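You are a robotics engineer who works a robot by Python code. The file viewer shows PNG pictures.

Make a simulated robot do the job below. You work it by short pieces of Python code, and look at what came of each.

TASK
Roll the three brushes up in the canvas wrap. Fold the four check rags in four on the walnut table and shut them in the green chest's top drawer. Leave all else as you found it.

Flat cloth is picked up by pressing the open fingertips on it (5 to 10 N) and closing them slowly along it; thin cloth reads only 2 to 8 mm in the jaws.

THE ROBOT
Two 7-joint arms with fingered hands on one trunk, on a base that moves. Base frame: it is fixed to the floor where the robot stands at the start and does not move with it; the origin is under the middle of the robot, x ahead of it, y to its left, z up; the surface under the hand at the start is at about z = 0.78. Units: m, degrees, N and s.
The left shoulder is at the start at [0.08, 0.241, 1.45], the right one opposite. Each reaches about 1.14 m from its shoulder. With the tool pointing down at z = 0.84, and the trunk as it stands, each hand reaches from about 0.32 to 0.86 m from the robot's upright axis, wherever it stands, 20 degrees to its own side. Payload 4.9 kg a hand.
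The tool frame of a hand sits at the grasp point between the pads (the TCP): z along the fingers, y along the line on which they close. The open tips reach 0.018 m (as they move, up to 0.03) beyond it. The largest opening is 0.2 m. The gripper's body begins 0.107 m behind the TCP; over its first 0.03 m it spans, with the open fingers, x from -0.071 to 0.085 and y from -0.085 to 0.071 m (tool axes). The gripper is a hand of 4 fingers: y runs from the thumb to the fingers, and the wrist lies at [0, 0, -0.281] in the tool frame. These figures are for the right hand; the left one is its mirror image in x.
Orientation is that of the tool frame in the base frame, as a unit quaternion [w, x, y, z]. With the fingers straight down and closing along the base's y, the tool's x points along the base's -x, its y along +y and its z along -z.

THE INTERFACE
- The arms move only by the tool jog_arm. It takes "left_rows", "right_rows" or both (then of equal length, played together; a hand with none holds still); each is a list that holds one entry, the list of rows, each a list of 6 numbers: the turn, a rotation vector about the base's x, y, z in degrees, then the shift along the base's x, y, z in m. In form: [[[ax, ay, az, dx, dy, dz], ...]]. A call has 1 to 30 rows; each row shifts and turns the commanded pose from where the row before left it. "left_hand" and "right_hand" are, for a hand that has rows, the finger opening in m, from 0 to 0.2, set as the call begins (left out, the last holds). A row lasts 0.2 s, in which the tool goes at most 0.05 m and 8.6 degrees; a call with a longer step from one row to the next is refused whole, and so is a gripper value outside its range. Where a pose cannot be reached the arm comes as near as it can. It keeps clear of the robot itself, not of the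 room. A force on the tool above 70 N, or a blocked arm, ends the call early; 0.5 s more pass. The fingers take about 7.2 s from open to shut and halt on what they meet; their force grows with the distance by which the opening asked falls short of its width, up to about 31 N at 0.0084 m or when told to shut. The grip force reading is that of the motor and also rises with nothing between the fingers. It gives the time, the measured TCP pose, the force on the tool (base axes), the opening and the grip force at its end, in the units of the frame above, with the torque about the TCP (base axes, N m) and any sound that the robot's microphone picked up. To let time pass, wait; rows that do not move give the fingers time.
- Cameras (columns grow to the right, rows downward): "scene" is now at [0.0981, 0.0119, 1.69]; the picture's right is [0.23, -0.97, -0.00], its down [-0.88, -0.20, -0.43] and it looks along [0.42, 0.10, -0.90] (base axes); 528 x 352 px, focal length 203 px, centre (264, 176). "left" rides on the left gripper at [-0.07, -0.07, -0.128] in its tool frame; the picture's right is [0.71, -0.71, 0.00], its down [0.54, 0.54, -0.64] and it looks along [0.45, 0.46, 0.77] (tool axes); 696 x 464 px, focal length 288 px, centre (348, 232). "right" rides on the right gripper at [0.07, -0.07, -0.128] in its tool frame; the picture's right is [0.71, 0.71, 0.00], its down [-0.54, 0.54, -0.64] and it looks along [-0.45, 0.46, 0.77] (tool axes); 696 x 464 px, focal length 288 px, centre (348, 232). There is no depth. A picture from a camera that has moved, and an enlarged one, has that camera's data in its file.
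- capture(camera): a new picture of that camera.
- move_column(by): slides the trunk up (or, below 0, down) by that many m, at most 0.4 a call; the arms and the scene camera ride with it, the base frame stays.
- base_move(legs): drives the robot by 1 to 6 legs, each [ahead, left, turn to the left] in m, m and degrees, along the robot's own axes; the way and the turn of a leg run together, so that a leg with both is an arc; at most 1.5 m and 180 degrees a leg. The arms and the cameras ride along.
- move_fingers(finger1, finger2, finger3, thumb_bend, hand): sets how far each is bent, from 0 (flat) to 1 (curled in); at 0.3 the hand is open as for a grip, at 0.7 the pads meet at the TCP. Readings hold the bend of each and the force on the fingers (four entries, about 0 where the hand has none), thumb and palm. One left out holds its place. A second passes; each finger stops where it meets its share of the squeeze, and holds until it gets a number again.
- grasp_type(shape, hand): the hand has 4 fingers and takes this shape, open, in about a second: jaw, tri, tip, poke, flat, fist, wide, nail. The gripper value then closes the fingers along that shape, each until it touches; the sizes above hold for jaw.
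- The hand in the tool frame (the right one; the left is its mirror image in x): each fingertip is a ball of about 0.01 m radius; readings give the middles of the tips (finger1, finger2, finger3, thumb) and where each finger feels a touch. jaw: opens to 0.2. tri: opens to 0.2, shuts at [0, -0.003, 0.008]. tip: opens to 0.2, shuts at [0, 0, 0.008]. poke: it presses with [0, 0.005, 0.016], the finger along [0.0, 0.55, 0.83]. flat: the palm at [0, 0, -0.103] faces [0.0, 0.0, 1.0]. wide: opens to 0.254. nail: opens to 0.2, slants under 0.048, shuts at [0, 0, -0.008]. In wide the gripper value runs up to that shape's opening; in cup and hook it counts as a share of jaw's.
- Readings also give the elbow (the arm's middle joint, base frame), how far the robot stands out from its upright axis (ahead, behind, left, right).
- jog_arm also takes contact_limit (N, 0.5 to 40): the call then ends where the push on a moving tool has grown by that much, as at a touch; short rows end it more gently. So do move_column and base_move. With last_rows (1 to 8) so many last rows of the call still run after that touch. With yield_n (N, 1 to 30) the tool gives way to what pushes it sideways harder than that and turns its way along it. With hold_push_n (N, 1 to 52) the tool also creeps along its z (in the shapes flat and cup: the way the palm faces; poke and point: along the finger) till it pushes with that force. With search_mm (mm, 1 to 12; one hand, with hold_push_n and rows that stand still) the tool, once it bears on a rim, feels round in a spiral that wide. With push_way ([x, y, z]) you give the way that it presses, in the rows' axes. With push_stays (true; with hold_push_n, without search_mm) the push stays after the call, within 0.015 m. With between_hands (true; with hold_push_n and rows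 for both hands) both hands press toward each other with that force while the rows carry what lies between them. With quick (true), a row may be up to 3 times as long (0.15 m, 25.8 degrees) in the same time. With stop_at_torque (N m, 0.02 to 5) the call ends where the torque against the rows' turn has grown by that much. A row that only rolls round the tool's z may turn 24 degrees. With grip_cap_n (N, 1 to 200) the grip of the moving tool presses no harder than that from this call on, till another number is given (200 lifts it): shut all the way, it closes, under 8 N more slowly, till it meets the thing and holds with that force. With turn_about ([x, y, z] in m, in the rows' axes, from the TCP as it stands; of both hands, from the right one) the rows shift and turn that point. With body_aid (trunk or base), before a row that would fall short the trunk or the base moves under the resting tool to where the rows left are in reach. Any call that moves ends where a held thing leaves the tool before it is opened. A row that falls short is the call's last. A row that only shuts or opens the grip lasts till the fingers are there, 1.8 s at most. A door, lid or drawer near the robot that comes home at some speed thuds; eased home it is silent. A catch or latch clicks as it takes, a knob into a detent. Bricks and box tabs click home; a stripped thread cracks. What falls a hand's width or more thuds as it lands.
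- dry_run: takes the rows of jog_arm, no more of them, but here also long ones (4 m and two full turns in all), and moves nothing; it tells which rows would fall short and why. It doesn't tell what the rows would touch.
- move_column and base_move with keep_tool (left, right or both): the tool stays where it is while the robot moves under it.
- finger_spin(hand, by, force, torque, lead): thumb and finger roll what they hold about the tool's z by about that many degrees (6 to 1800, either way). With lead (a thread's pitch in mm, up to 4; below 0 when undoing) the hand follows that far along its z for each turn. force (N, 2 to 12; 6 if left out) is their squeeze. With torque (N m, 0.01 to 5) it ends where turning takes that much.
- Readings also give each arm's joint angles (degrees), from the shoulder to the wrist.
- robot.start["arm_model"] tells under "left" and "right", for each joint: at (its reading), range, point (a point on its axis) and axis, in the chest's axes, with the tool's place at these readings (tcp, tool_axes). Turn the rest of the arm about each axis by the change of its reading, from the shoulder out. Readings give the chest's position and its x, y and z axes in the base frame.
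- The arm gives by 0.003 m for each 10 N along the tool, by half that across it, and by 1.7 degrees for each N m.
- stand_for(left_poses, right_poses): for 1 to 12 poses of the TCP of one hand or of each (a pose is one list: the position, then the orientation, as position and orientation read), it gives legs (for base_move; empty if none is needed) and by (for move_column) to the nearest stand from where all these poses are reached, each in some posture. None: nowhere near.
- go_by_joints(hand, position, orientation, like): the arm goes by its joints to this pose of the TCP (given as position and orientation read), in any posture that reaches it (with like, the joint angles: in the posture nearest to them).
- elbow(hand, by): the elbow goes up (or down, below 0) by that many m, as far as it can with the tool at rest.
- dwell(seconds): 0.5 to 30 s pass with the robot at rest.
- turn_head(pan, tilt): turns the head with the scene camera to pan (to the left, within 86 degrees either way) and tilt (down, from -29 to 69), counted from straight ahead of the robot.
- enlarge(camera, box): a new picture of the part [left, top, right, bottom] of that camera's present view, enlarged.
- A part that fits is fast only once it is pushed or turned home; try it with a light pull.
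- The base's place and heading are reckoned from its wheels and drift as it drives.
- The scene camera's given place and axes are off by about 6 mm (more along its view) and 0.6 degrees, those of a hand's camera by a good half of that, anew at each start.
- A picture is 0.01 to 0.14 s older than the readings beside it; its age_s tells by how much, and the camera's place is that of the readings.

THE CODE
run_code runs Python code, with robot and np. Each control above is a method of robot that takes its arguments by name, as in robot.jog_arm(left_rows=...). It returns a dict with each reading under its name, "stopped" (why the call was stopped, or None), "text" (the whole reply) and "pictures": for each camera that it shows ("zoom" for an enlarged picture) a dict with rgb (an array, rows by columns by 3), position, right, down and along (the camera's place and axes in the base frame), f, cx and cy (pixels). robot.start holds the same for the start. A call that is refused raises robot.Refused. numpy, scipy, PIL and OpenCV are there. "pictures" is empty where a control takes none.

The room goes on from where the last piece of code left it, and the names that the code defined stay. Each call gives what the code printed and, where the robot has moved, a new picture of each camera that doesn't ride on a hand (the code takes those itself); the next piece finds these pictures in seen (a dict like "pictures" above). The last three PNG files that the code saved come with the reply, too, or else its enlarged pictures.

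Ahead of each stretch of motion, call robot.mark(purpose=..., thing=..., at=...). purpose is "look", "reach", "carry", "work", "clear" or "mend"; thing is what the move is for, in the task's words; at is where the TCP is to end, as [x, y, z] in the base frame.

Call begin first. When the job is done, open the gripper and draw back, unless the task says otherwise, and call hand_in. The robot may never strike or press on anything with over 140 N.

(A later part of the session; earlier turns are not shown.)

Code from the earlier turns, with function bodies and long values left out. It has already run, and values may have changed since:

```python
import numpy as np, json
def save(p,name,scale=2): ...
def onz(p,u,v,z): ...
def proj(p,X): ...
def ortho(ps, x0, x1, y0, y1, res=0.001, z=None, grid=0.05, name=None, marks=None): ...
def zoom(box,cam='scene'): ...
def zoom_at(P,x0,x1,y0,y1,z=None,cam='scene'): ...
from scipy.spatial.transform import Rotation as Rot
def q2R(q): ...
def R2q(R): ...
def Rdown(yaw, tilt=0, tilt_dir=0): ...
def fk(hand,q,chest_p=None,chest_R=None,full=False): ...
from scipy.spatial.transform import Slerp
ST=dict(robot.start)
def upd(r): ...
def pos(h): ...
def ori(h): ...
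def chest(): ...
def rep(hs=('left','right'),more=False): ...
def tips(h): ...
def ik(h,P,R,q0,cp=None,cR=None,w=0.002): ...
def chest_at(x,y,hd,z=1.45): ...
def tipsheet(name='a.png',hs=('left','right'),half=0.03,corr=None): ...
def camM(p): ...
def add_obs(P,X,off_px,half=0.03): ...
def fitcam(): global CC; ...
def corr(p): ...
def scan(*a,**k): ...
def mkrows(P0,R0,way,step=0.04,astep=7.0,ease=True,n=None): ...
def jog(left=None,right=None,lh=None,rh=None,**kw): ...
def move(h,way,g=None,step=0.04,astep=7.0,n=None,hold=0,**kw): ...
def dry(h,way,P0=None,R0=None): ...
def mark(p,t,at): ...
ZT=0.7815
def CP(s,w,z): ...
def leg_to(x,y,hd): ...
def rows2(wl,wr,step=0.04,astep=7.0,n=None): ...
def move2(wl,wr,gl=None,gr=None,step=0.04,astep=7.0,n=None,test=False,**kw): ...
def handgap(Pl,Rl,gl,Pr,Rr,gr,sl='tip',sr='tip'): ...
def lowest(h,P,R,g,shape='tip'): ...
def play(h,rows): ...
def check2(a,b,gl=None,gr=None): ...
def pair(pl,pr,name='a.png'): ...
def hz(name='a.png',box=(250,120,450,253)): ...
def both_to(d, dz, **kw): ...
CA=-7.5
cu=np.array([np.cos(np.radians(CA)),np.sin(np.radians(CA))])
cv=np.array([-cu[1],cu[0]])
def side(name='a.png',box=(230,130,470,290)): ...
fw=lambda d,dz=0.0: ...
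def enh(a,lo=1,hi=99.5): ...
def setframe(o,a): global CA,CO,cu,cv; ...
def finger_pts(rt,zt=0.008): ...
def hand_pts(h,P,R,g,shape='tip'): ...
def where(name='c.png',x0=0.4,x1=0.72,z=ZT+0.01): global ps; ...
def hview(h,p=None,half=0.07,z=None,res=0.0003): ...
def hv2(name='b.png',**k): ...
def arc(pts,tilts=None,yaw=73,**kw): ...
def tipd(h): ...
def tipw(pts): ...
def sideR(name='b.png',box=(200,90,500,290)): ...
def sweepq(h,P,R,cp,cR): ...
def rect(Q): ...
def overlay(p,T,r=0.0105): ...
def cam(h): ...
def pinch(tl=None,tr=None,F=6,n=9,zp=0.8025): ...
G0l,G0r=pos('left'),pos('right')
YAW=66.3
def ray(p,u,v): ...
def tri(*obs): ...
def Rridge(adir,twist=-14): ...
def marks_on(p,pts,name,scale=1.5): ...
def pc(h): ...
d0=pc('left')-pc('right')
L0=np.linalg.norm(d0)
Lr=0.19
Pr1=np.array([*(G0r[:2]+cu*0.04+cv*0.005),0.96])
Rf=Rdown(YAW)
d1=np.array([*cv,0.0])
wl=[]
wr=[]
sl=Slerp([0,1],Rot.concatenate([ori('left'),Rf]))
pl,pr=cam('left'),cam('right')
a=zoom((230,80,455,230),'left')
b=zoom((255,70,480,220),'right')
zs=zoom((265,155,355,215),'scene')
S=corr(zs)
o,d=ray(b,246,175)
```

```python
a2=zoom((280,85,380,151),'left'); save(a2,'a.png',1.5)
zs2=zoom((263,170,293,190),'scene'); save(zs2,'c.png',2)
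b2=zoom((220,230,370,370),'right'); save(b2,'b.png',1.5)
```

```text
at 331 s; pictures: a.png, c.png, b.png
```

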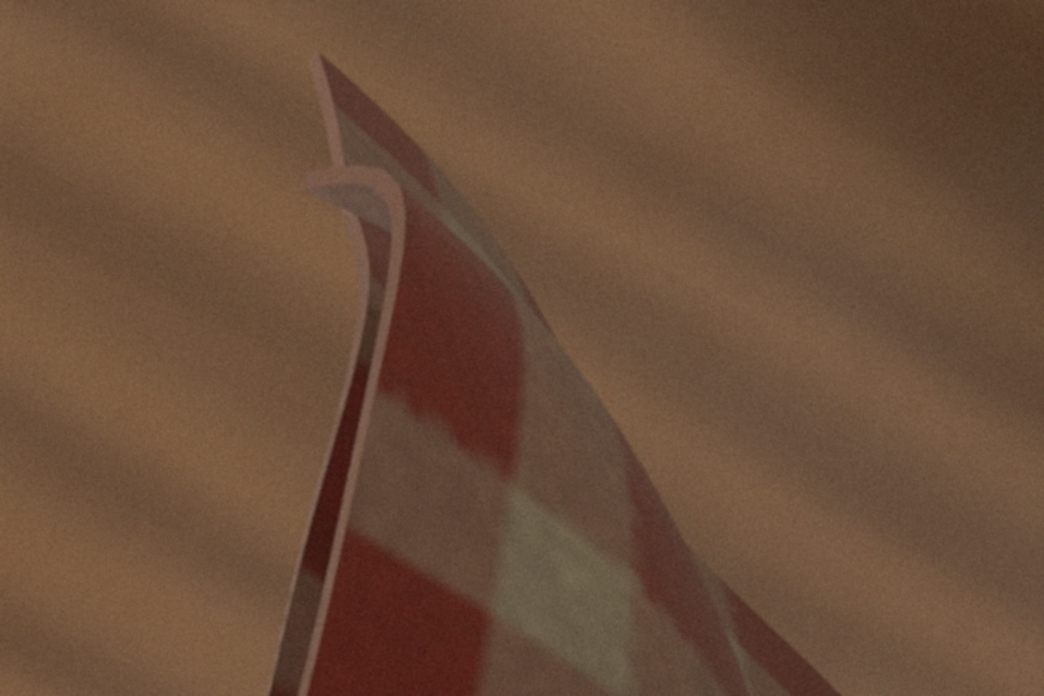

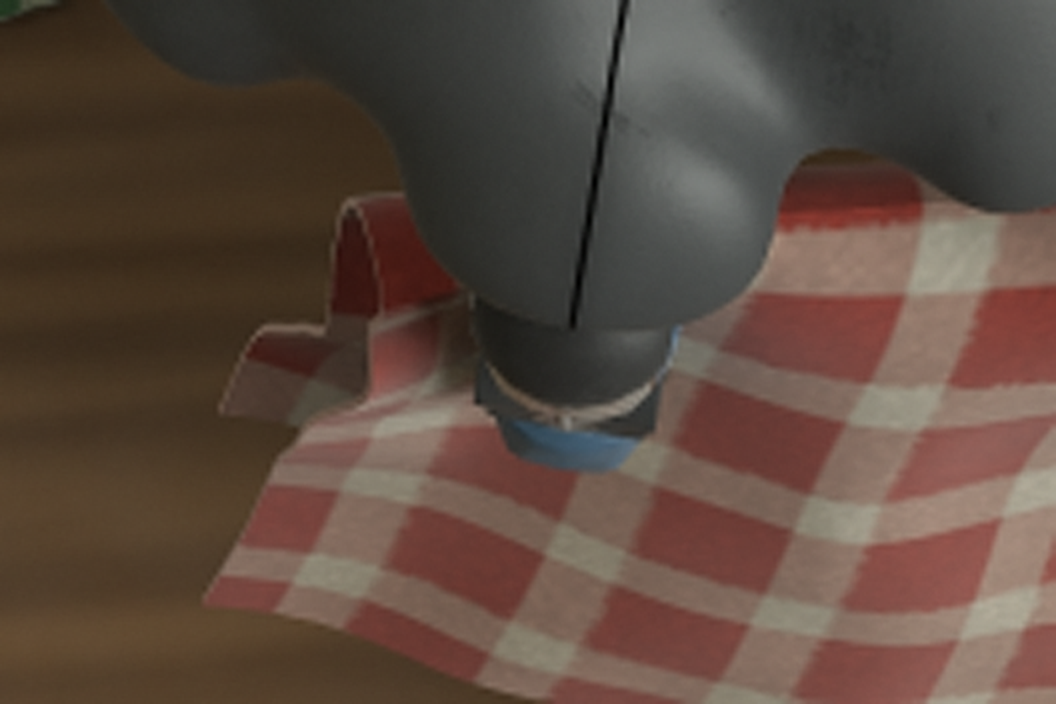

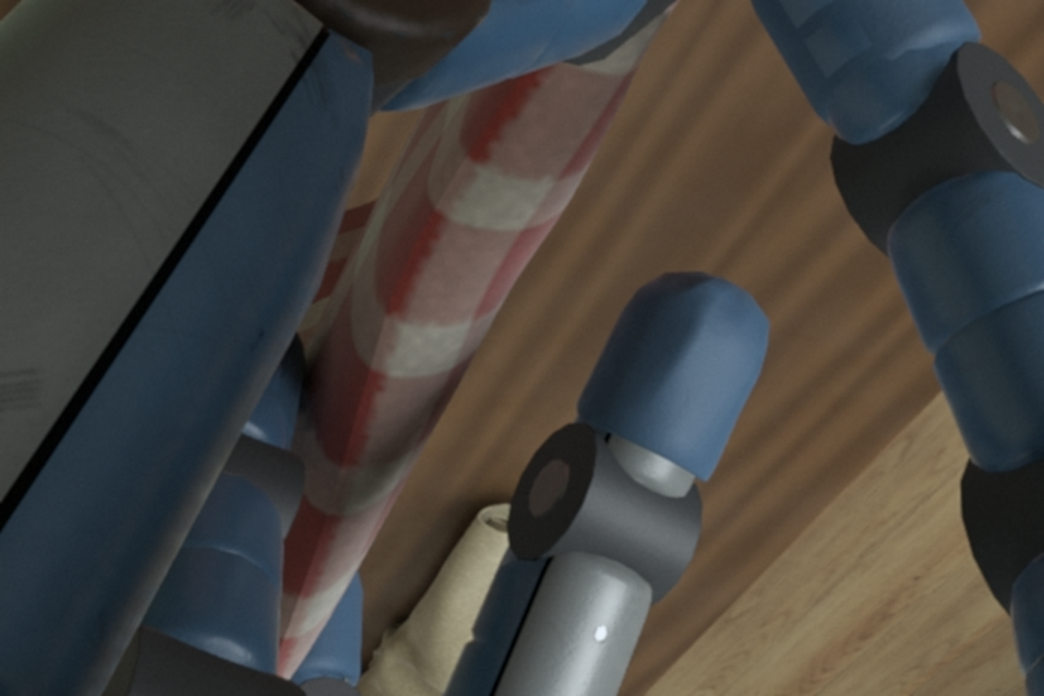

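```python
G0l=pos('left').copy(); G0r=pos('right').copy()
def arc2(pts,yaw=None,**kw):
    # pts: (d, zl, zr, tilt)
    yaw=YAW if yaw is None else yaw
    wl=[(np.array([*(G0l[:2]+cu*d),zl]),Rdown(yaw,-t,CA)) for d,zl,zr,t in pts]
    wr=[(np.array([*(G0r[:2]+cu*d),zr]),Rdown(yaw,-t,CA)) for d,zl,zr,t in pts]
    return move2(wl,wr,**kw)
mark('mend','red check rag',[*(G0l[:2]+cu*0.01),0.81])
arc2([(-0.01,0.922,0.938,0),(0.02,0.900,0.916,0),(0.045,0.882,0.897,0)],step=0.012)
print(tipd('left'),tipd('right'))
a=zoom((200,60,500,260),'left'); b=zoom((220,50,520,250),'right'); pair(a,b,'a.png')
zs=zoom((260,150,356,214),'scene'); save(zs,'c.png',2)
```

```text
0.0182 0.0199
at 334 s; pictures: scene, a.png, c.png
```

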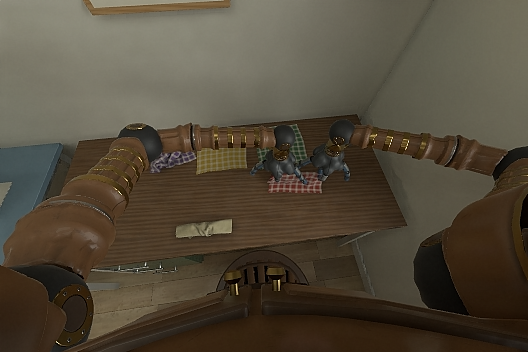

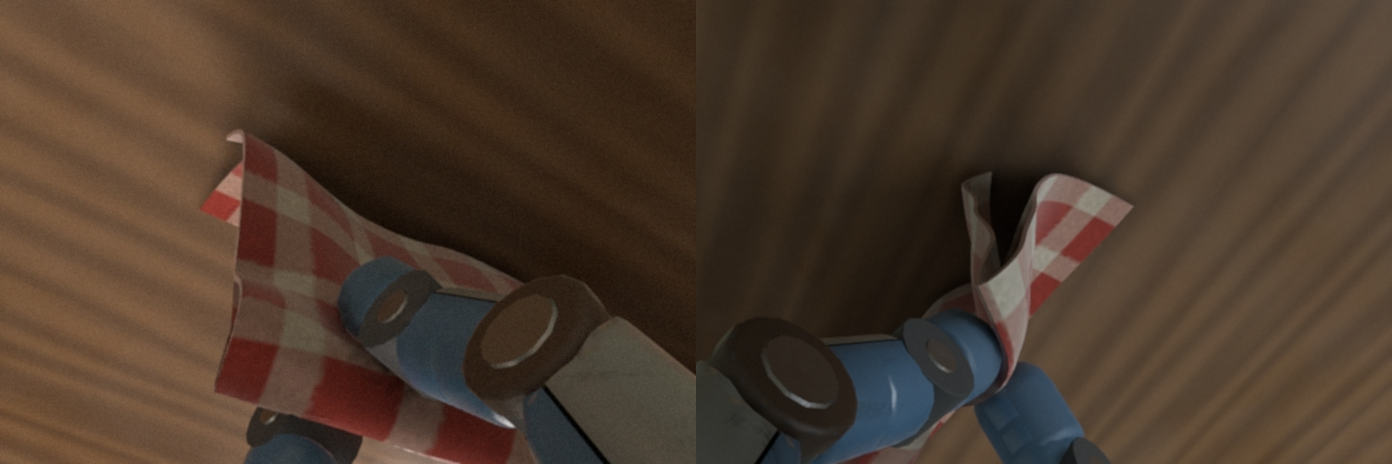

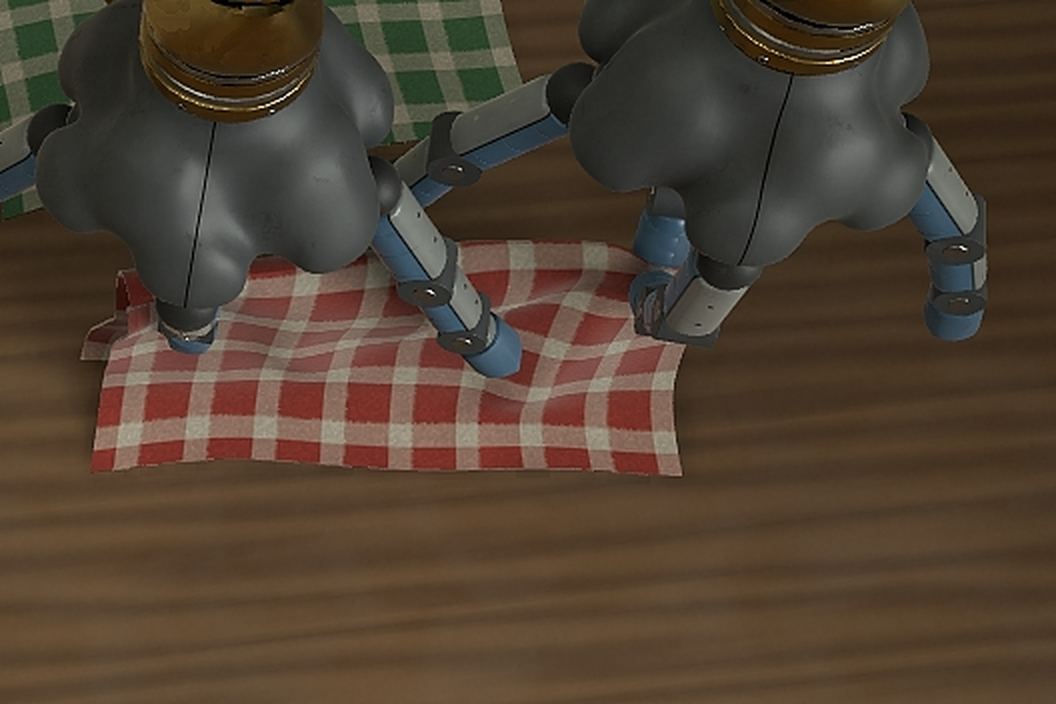

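```python
arc2([(0.025,0.877,0.892,-8),(0.0,0.860,0.872,-15)],step=0.01)
print(tipd('left'),tipd('right'))
a=zoom((200,60,500,260),'left'); b=zoom((220,50,520,250),'right'); pair(a,b,'a.png')
zs=zoom((260,150,356,214),'scene'); save(zs,'c.png',2)
```

```text
0.0182 0.0199
at 336 s; pictures: scene, a.png, c.png
```

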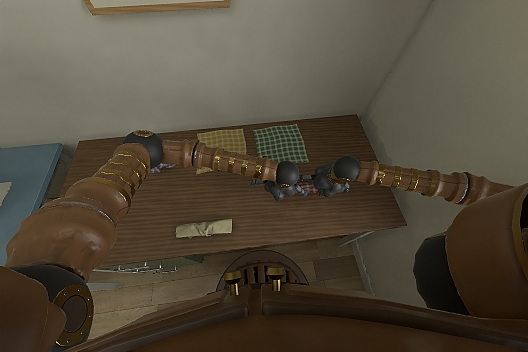

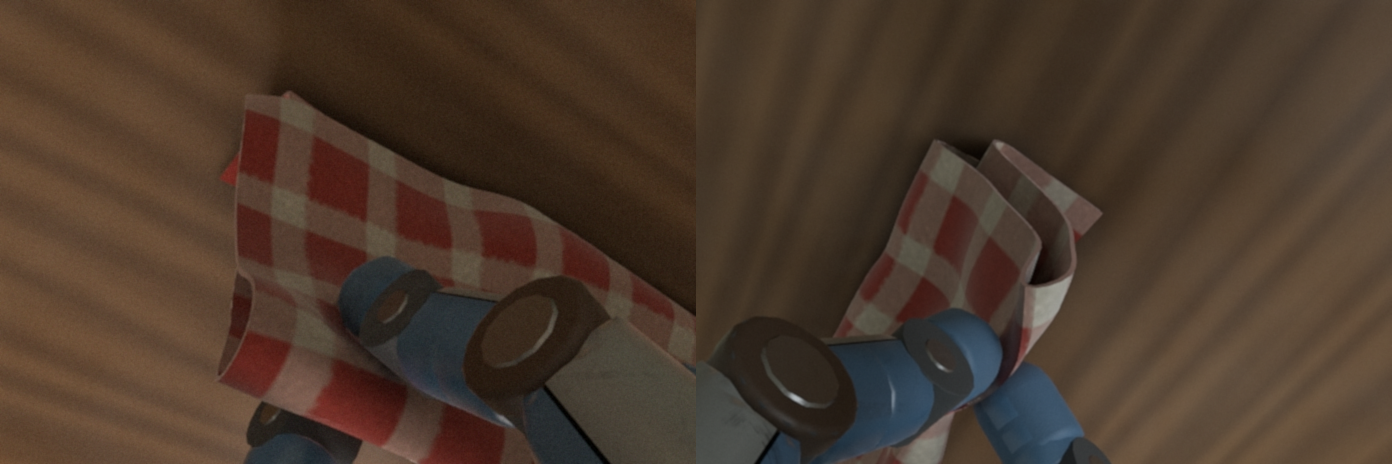

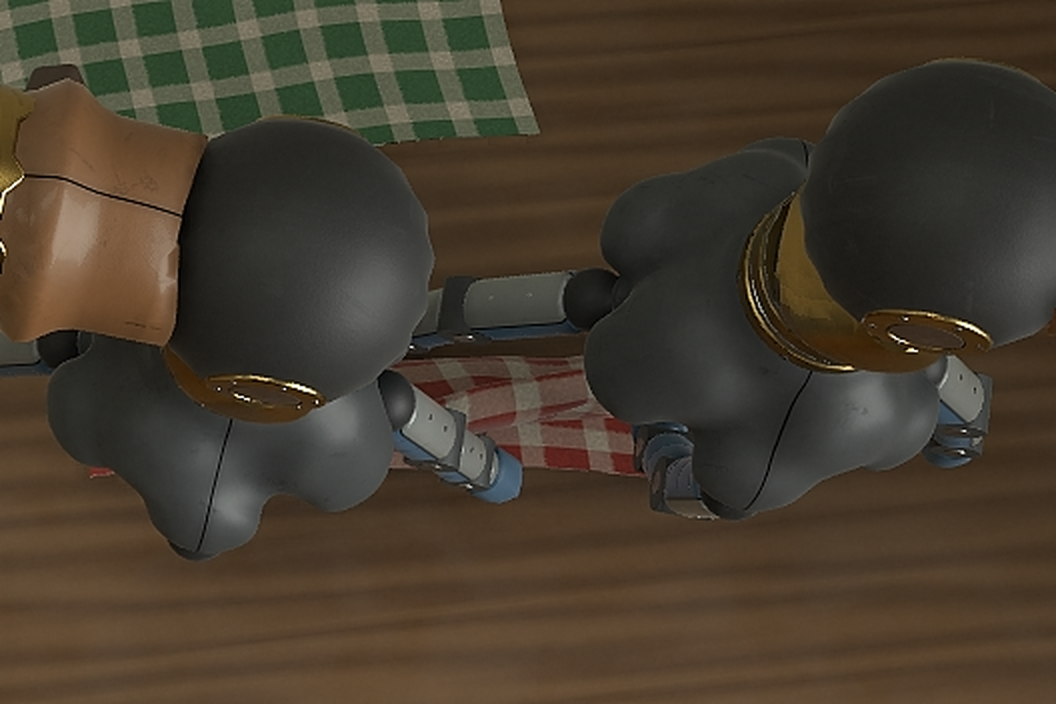

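```python
arc2([(0.005,0.886,0.908,-15)],step=0.012)
print(tipd('left'),tipd('right'))
a=zoom((200,60,500,260),'left'); b=zoom((220,50,520,250),'right'); pair(a,b,'a.png')
pl,pr=cam('left'),cam('right')
pair(pl,pr,'b.png')
```

```text
0.0182 0.0199
at 338 s; pictures: scene, a.png, b.png
```

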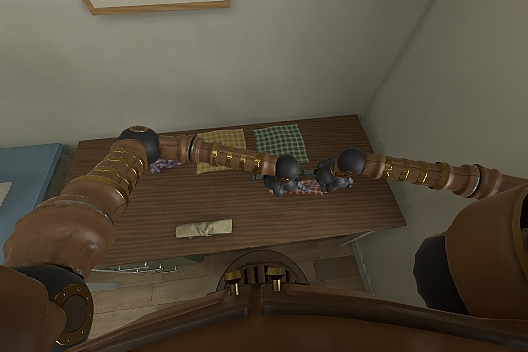

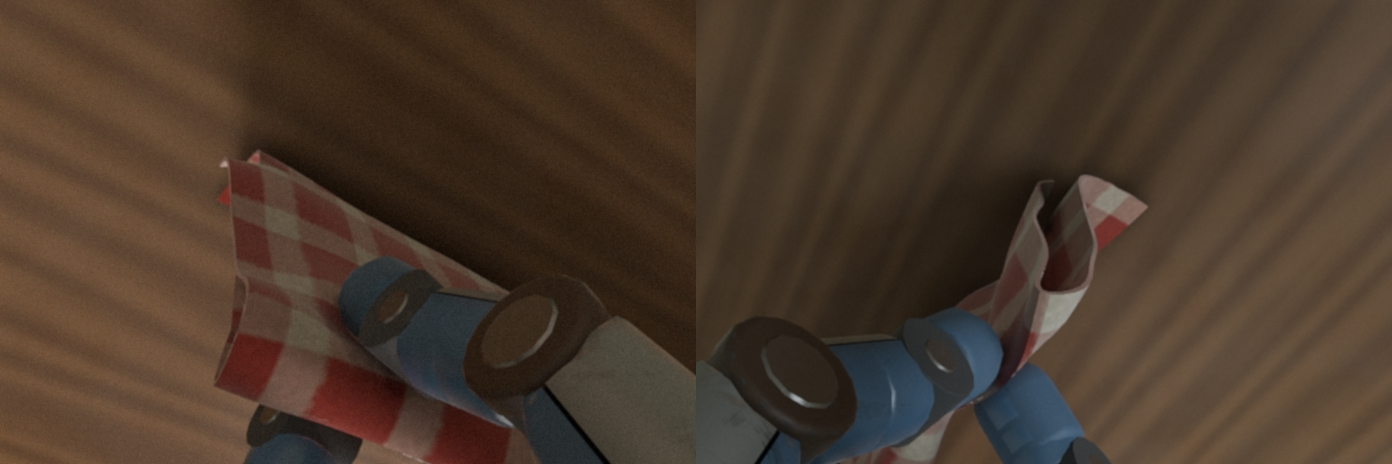

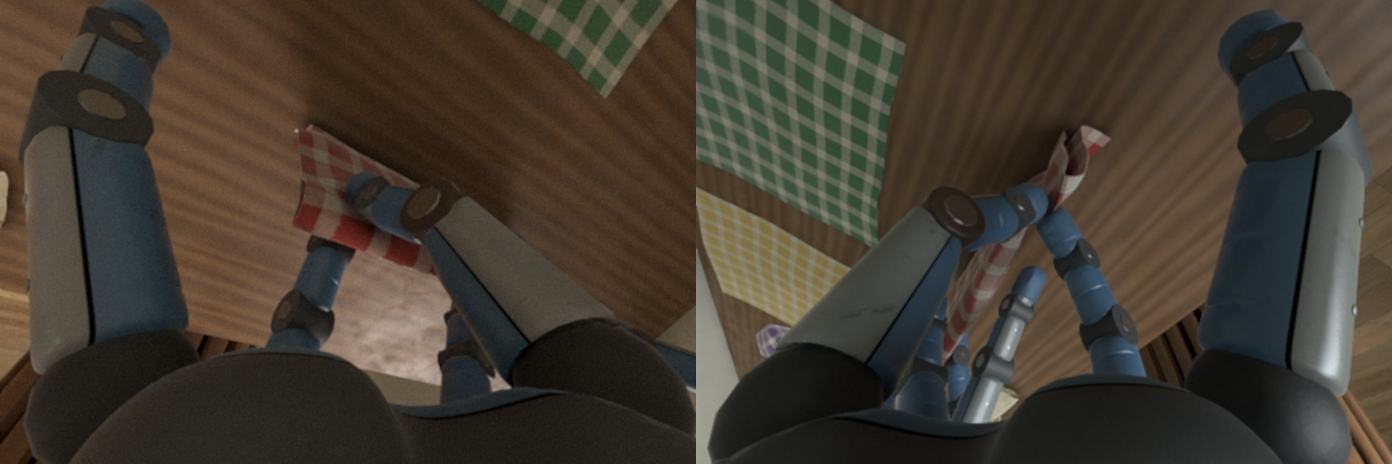

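```python
mark('work','red check rag',[*(G0l[:2]+cu*(-0.06)),0.815])
arc2([(0.05,0.925,0.942,-5),(0.08,0.93,0.947,0),(0.06,0.912,0.93,0),(0.03,0.897,0.917,0),(0.01,0.888,0.908,0)],step=0.014)
print(tipd('left'),tipd('right'))
a=zoom((200,40,500,240),'left'); b=zoom((200,30,500,230),'right'); pair(a,b,'a.png')
pl,pr=cam('left'),cam('right')
pair(pl,pr,'b.png')
zs=zoom((260,150,356,214),'scene'); save(zs,'c.png',2)
```

```text
0.0182 0.0199
at 342 s; pictures: scene, a.png, b.png, c.png
```

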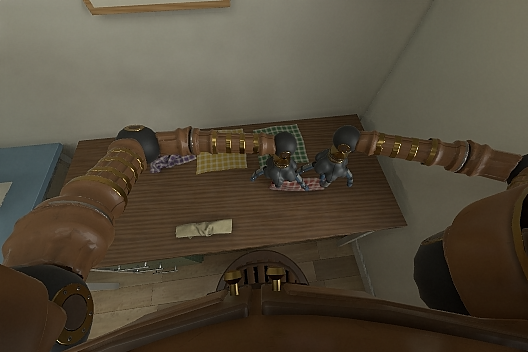

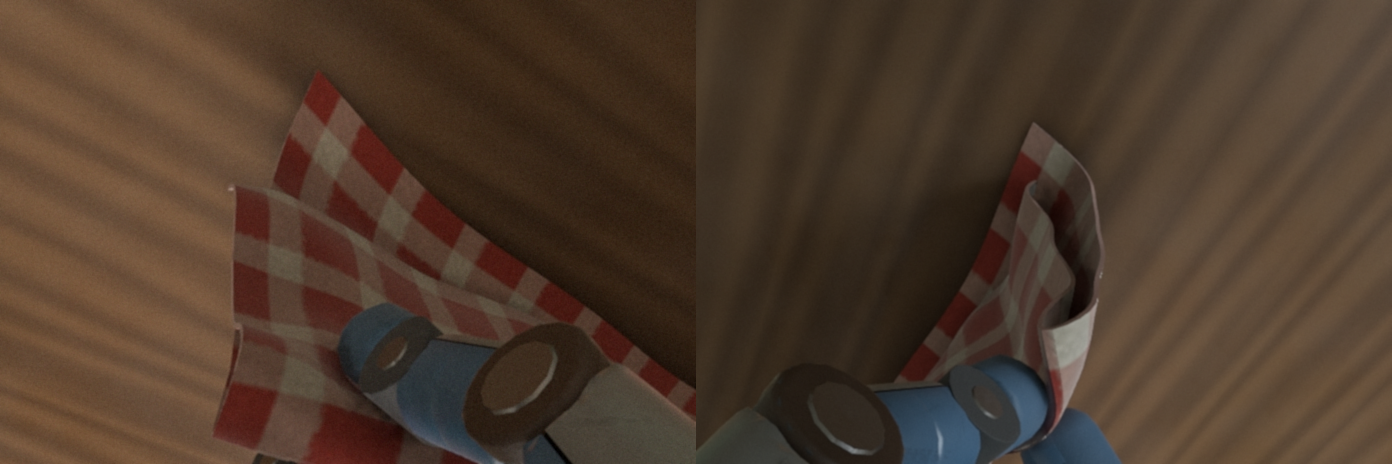

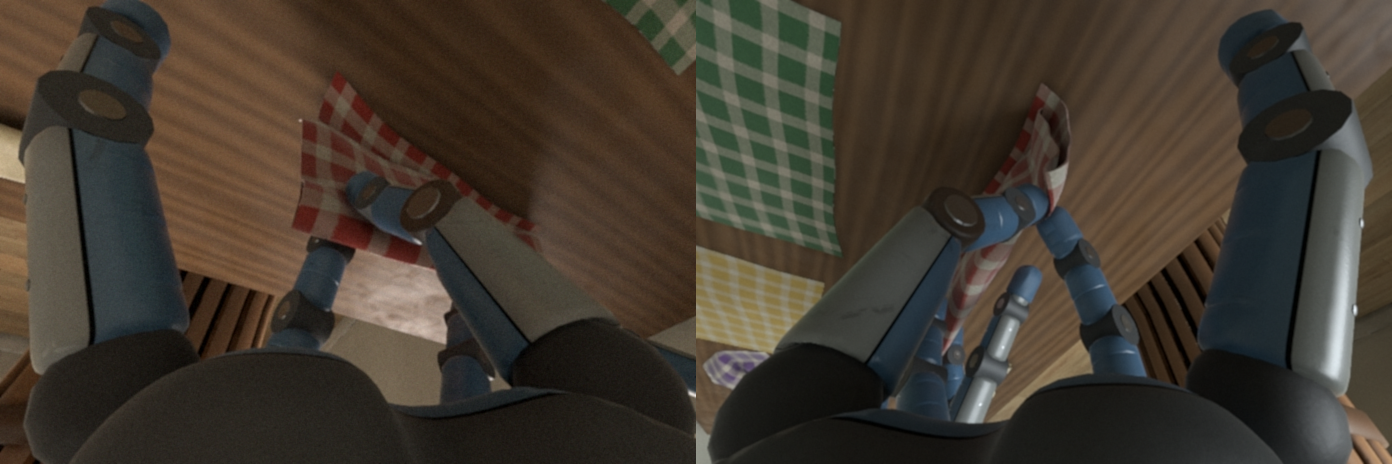

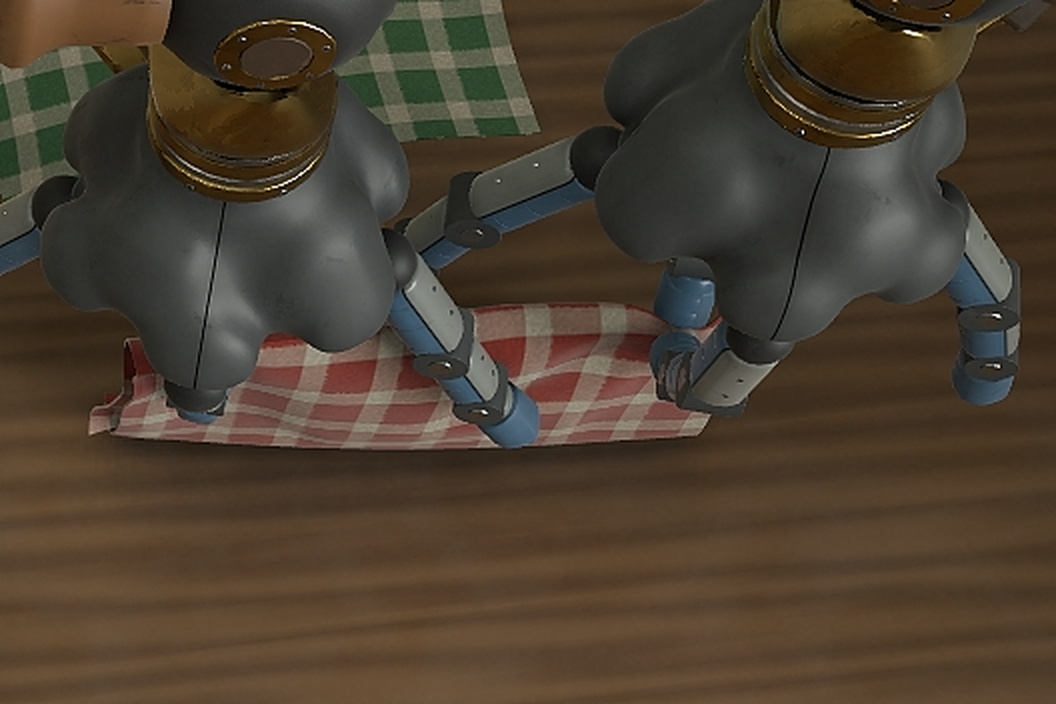

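```python
S=corr(zs)
def sw(X): return np.round([(X[:2]-G0l[:2])@cu,(X[:2]-G0l[:2])@cv,X[2]],3)
def hit(p,u,v,z):
    o,d=ray(p,u,v); return o+d*(z-o[2])/d[2]
print('long L',sw(hit(a,318,70,ZT+0.002)),'mid',sw(hit(a,690,390,ZT+0.002)),sw(hit(a,480,235,ZT+0.002)),'long R',sw(hit(b,337,122,ZT+0.002)),sw(hit(b,250,310,ZT+0.002)))
t_=tri((S,88/2,435/2),(a,231,187)); print('short L',sw(t_[0]),t_[1])
print('short R',[sw(hit(b,334,183,z)) for z in (0.79,0.80,0.81,0.82)])
print('short edge L cam',[sw(hit(a,480,298,z)) for z in (0.79,0.80,0.81,0.82)])
print(sw(pc('left')),sw(pc('right')))
```

```text
long L [0.053 0.035 0.784] mid [ 0.031 -0.16   0.784] [ 0.038 -0.041  0.784] long R [ 0.036 -0.224  0.784] [ 0.029 -0.145  0.784]
short L [0.017 0.043 0.809] [0.0001, 0.0001]
short R [array([ 0.027, -0.208,  0.79 ]), array([ 0.028, -0.21 ,  0.8  ]), array([ 0.03 , -0.213,  0.81 ]), array([ 0.031, -0.216,  0.82 ])]
short edge L cam [array([ 0.021, -0.054,  0.79 ]), array([ 0.024, -0.049,  0.8  ]), array([ 0.027, -0.044,  0.81 ]), array([ 0.03 , -0.039,  0.82 ])]
[ 0.01  -0.001  0.88 ] [ 0.011 -0.189  0.9  ]
at 342 s; pictures: none, as the robot has not moved
```

```python
def arc3(pts,yaw=None,**kw):
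    # pts: (dl, zl, dr, zr, tilt)
    yaw=YAW if yaw is None else yaw
    wl=[(np.array([*(G0l[:2]+cu*dl),zl]),Rdown(yaw,-t,CA)) for dl,zl,dr,zr,t in pts]
    wr=[(np.array([*(G0r[:2]+cu*dr),zr]),Rdown(yaw,-t,CA)) for dl,zl,dr,zr,t in pts]
    return move2(wl,wr,**kw)
arc3([(0.04,0.886,0.026,0.907,0),(0.04,0.874,0.024,0.899,0)],step=0.012)
a=zoom((200,40,500,240),'left'); b=zoom((200,30,500,230),'right'); pair(a,b,'a.png')
zs=zoom((260,150,356,214),'scene'); save(zs,'c.png',2)
```

```text
at 344 s; pictures: scene, a.png, c.png
```

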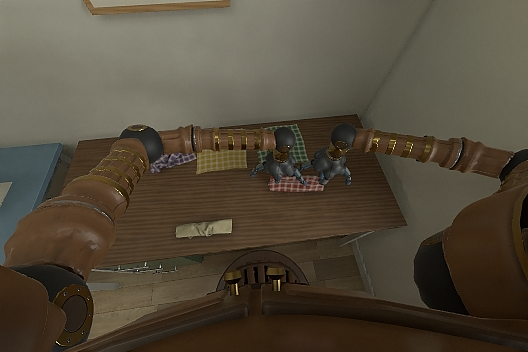

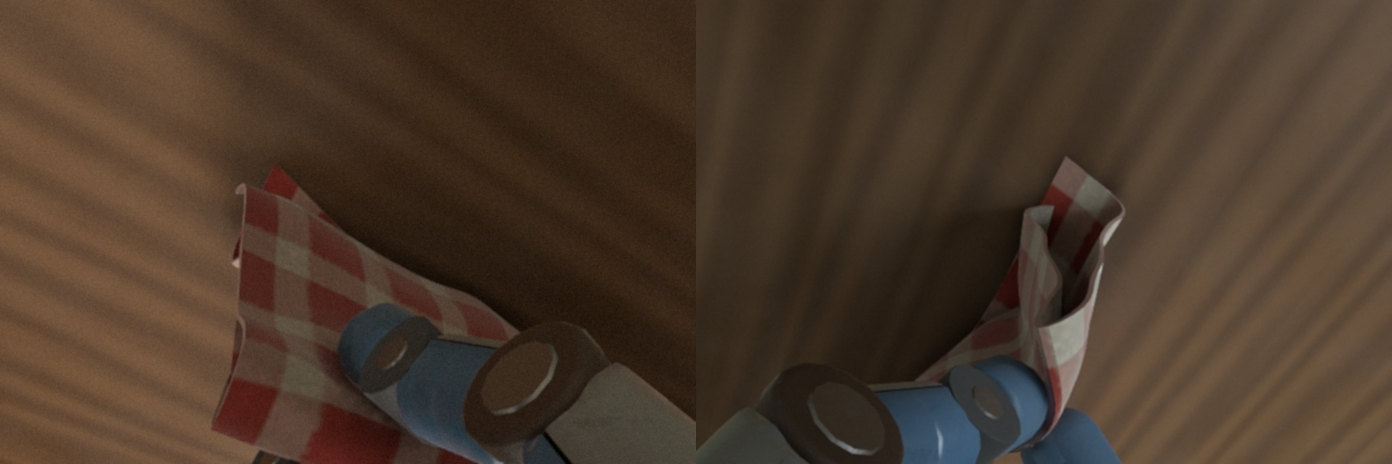

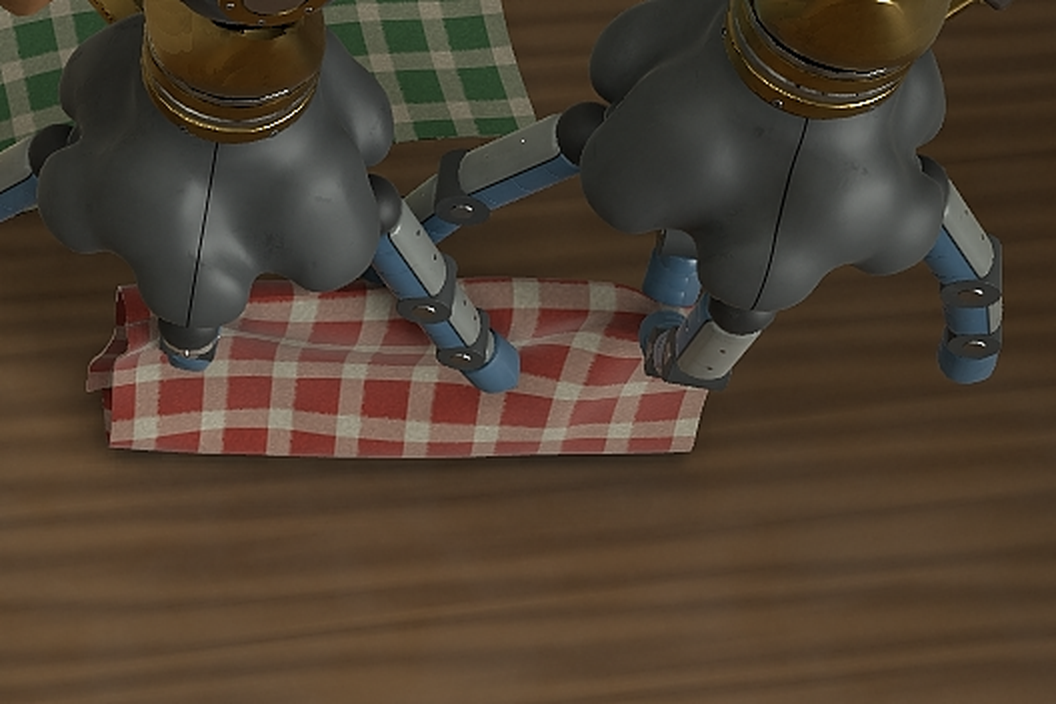

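```python
arc3([(0.02,0.868,0.004,0.894,-4),(0.0,0.858,-0.016,0.882,-8)],step=0.01)
a=zoom((200,40,500,240),'left'); b=zoom((200,30,500,230),'right'); pair(a,b,'a.png')
pl,pr=cam('left'),cam('right')
pair(pl,pr,'b.png')
```

```text
at 347 s; pictures: scene, a.png, b.png
```

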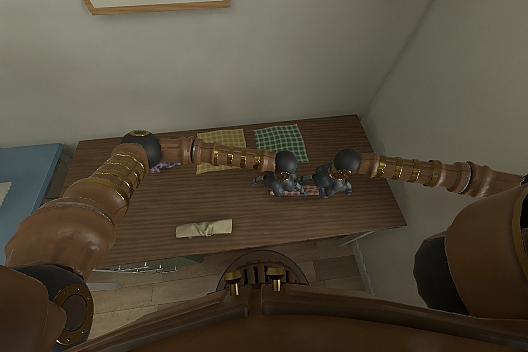

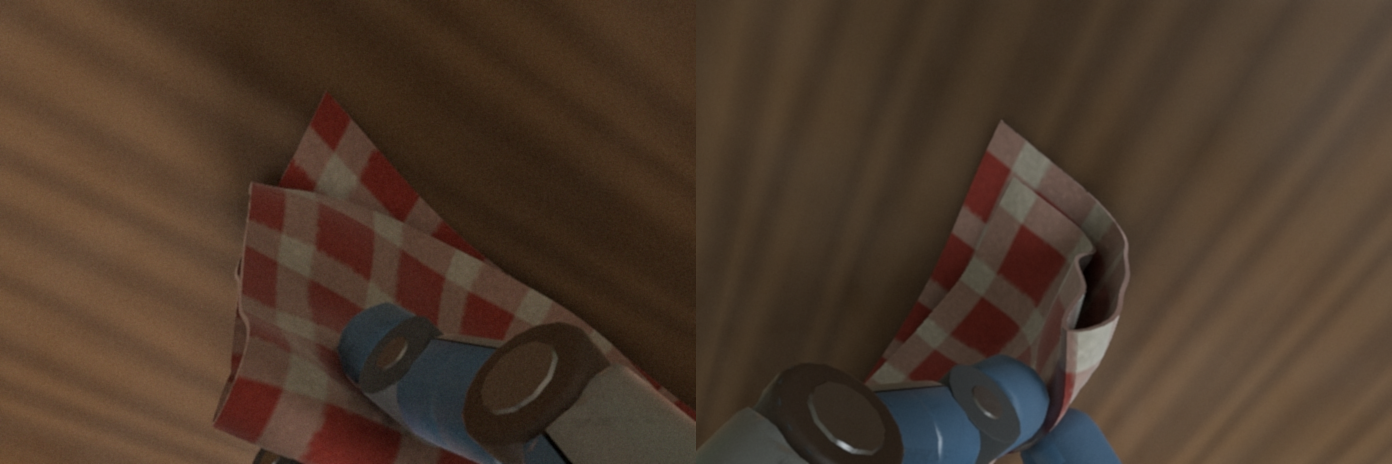

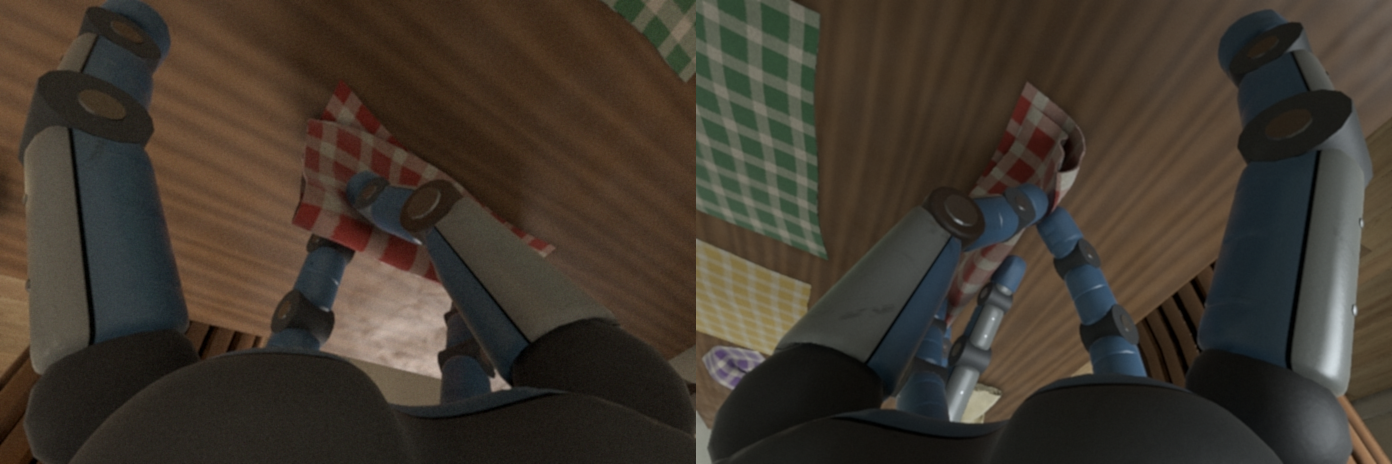

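```python
arc3([(0.0,0.845,-0.028,0.866,-10),(-0.012,0.83,-0.05,0.84,-14),(-0.026,0.817,-0.068,0.818,-16)],step=0.01)
a=zoom((200,20,530,240),'left'); b=zoom((170,10,500,230),'right'); pair(a,b,'a.png')
pl,pr=cam('left'),cam('right')
pair(pl,pr,'b.png')
hv2('c.png',half=0.16,res=0.0005)
```

```text
at 351 s; pictures: scene, a.png, b.png, c.png
```

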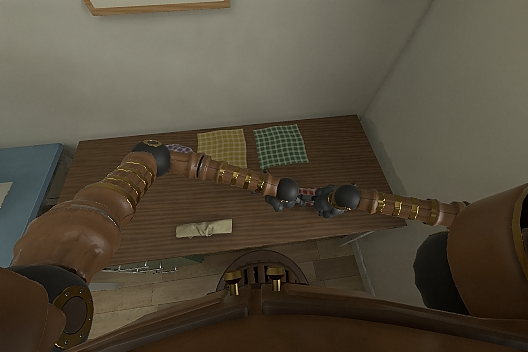

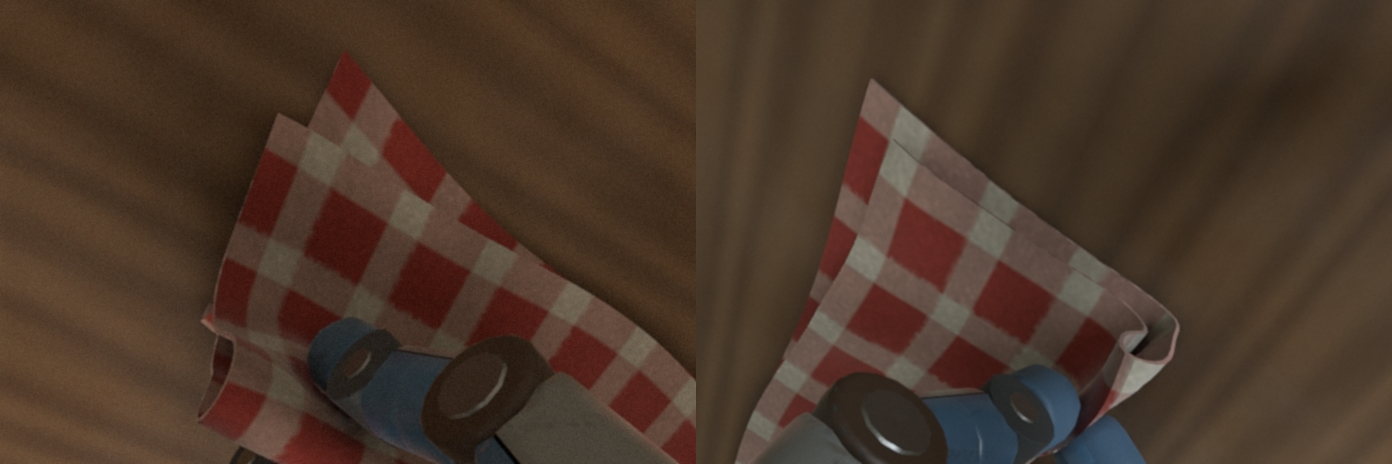

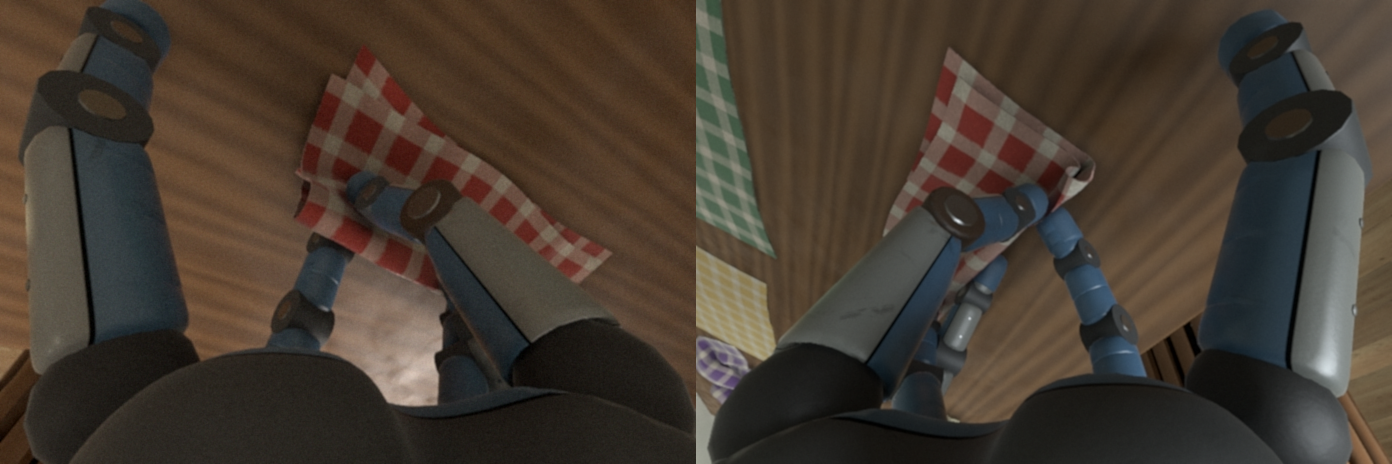

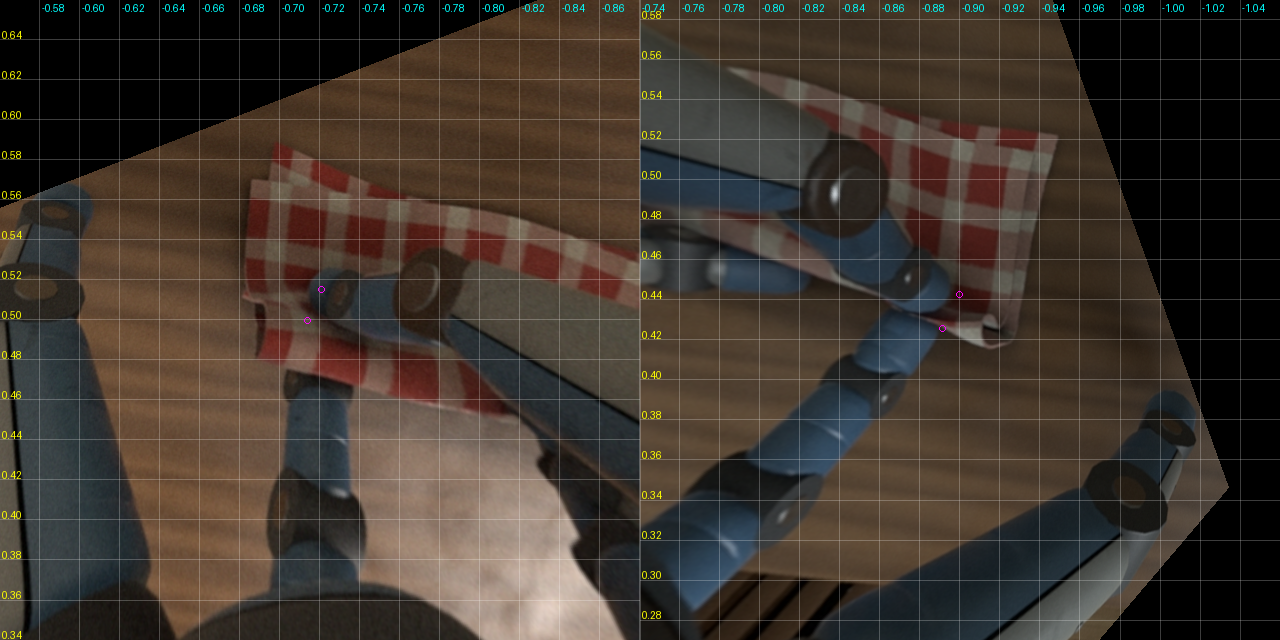

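```python
mark('clear','red check rag',[*(G0l[:2]+cu*(-0.07)),0.87])
wl=[(np.array([*(G0l[:2]+cu*(-0.048)),0.82]),ori('left'))]; wr=[(np.array([*(G0r[:2]+cu*(-0.088)),0.821]),ori('right'))]
a_,b_=rows2(wl,wr,0.01,7,8); print(check2(a_,b_,0.04,0.04))
move2(wl,wr,gl=0.04,gr=0.04,n=8)
a=zoom((200,20,530,240),'left'); b=zoom((170,10,500,230),'right'); pair(a,b,'a.png')
hv2('c.png',half=0.16,res=0.0005)
```

```text
[-0.009 -0.01  -0.01  -0.011 -0.011 -0.012 -0.012 -0.012]
at 354 s; pictures: scene, a.png, c.png
```

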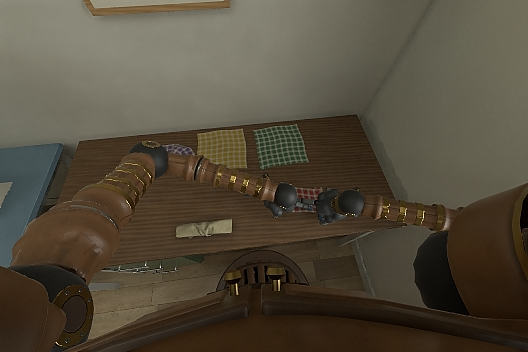

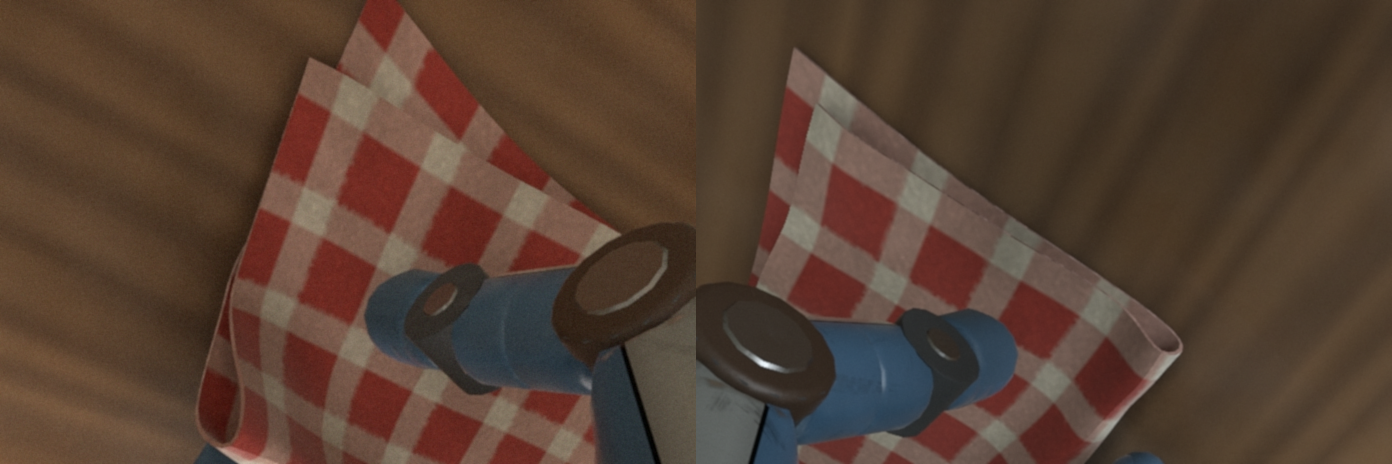

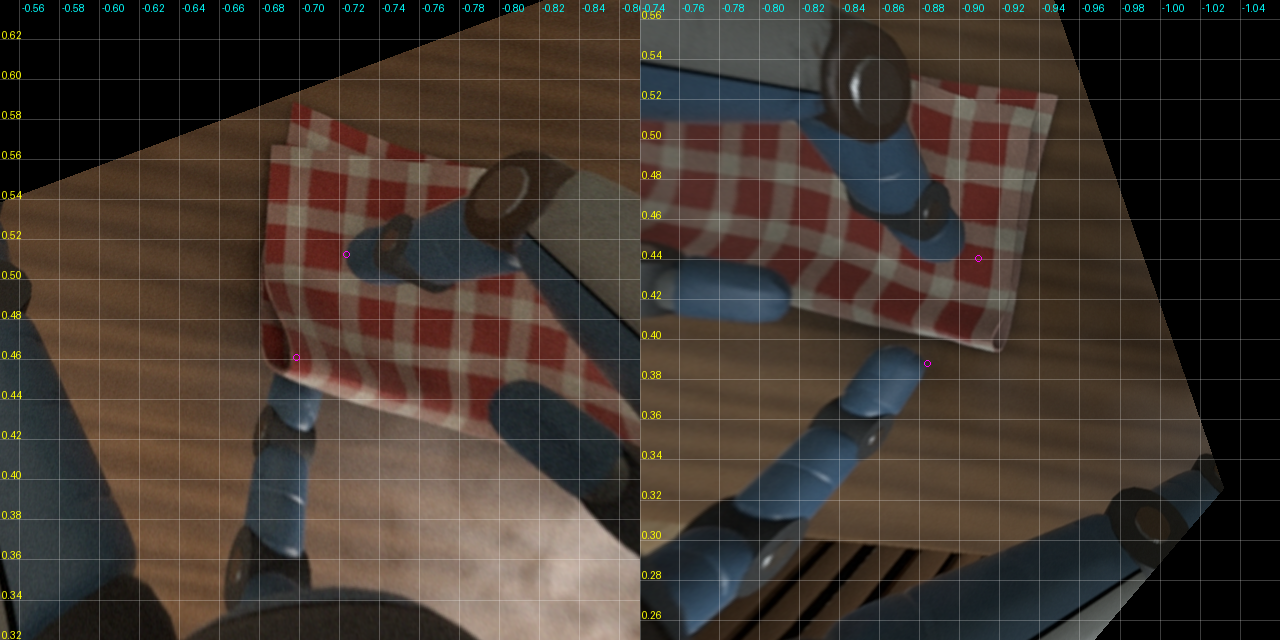

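```python
rep(['left','right'],True); print(tips('left').round(3),tips('right').round(3))
print({k:v for k,v in ST.items() if 'touch' in k})
wl=[(np.array([*(G0l[:2]+cu*(-0.085)+cv*0.005),0.823]),ori('left')),(np.array([*(G0l[:2]+cu*(-0.10)+cv*0.03),0.87]),Rdown(YAW))]
wr=[(np.array([*(G0r[:2]+cu*(-0.088)),0.83]),ori('right')),(np.array([*(G0r[:2]+cu*(-0.06)-cv*0.03),0.89]),Rdown(YAW))]
a_,b_=rows2(wl,wr,0.015,7,None); print(check2(a_,b_))
```

```text
t 353.6 stopped None base [0.0822, -0.5483, -7.9] chest z 1.4504
  left [0.4849, -0.7103, 0.8195] z [ 0.29 -0.06 -0.96] y [-0.86  0.42 -0.28] F [-3.0, 9.3, -6.4] gap 0.0406 grip 0.1 ff [0.0, 0.0, 0.0, 0.0, 0.0, 0.1] q [13.8, 57.4, -118.4, 110.5, 32.5, -84.1, -86.0]
    tips [[-0.1465, -0.0003, -0.0135], [0.0002, 0.0302, 0.0083], [0.1467, 0.0004, -0.0146], [0.0, -0.0296, 0.0083]] bend [0.0, 0.62, 0.0, 0.62] T [0.23, -0.44, -0.72] elbow [0.556, -0.321, 1.193]
  right [0.4125, -0.8958, 0.8201] z [ 0.27 -0.02 -0.96] y [-0.87  0.42 -0.26] F [5.0, -13.6, 6.5] gap 0.0412 grip 0.1 ff [0.0, 0.0, 0.0, 0.0, 0.0, 0.0] q [87.5, 67.5, -144.5, 132.2, 18.7, -65.5, -91.5]
    tips [[0.1455, 0.0001, -0.0126], [0.0006, 0.0304, 0.0081], [-0.1493, 0.0005, -0.0165], [0.0005, -0.03, 0.0082]] bend [0.0, 0.62, 0.0, 0.62] T [1.54, 0.18, -0.65] elbow [0.108, -1.2, 1.248]
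[[ 0.543 -0.577  0.843]
 [ 0.461 -0.698  0.803]
 [ 0.419 -0.842  0.823]
 [ 0.513 -0.723  0.82 ]] [[ 0.349 -1.027  0.818]
 [ 0.388 -0.884  0.804]
 [ 0.469 -0.76   0.851]
 [ 0.441 -0.909  0.82 ]]
{'left_touch': [None, None, [0.092, -0.009, -0.0719], None], 'right_touch': [None, None, [-0.109, 0.0079, -0.057], None]}
[-0.001  0.011  0.027  0.028  0.038  0.048  0.058  0.067  0.071]
at 354 s; pictures: none, as the robot has not moved
```

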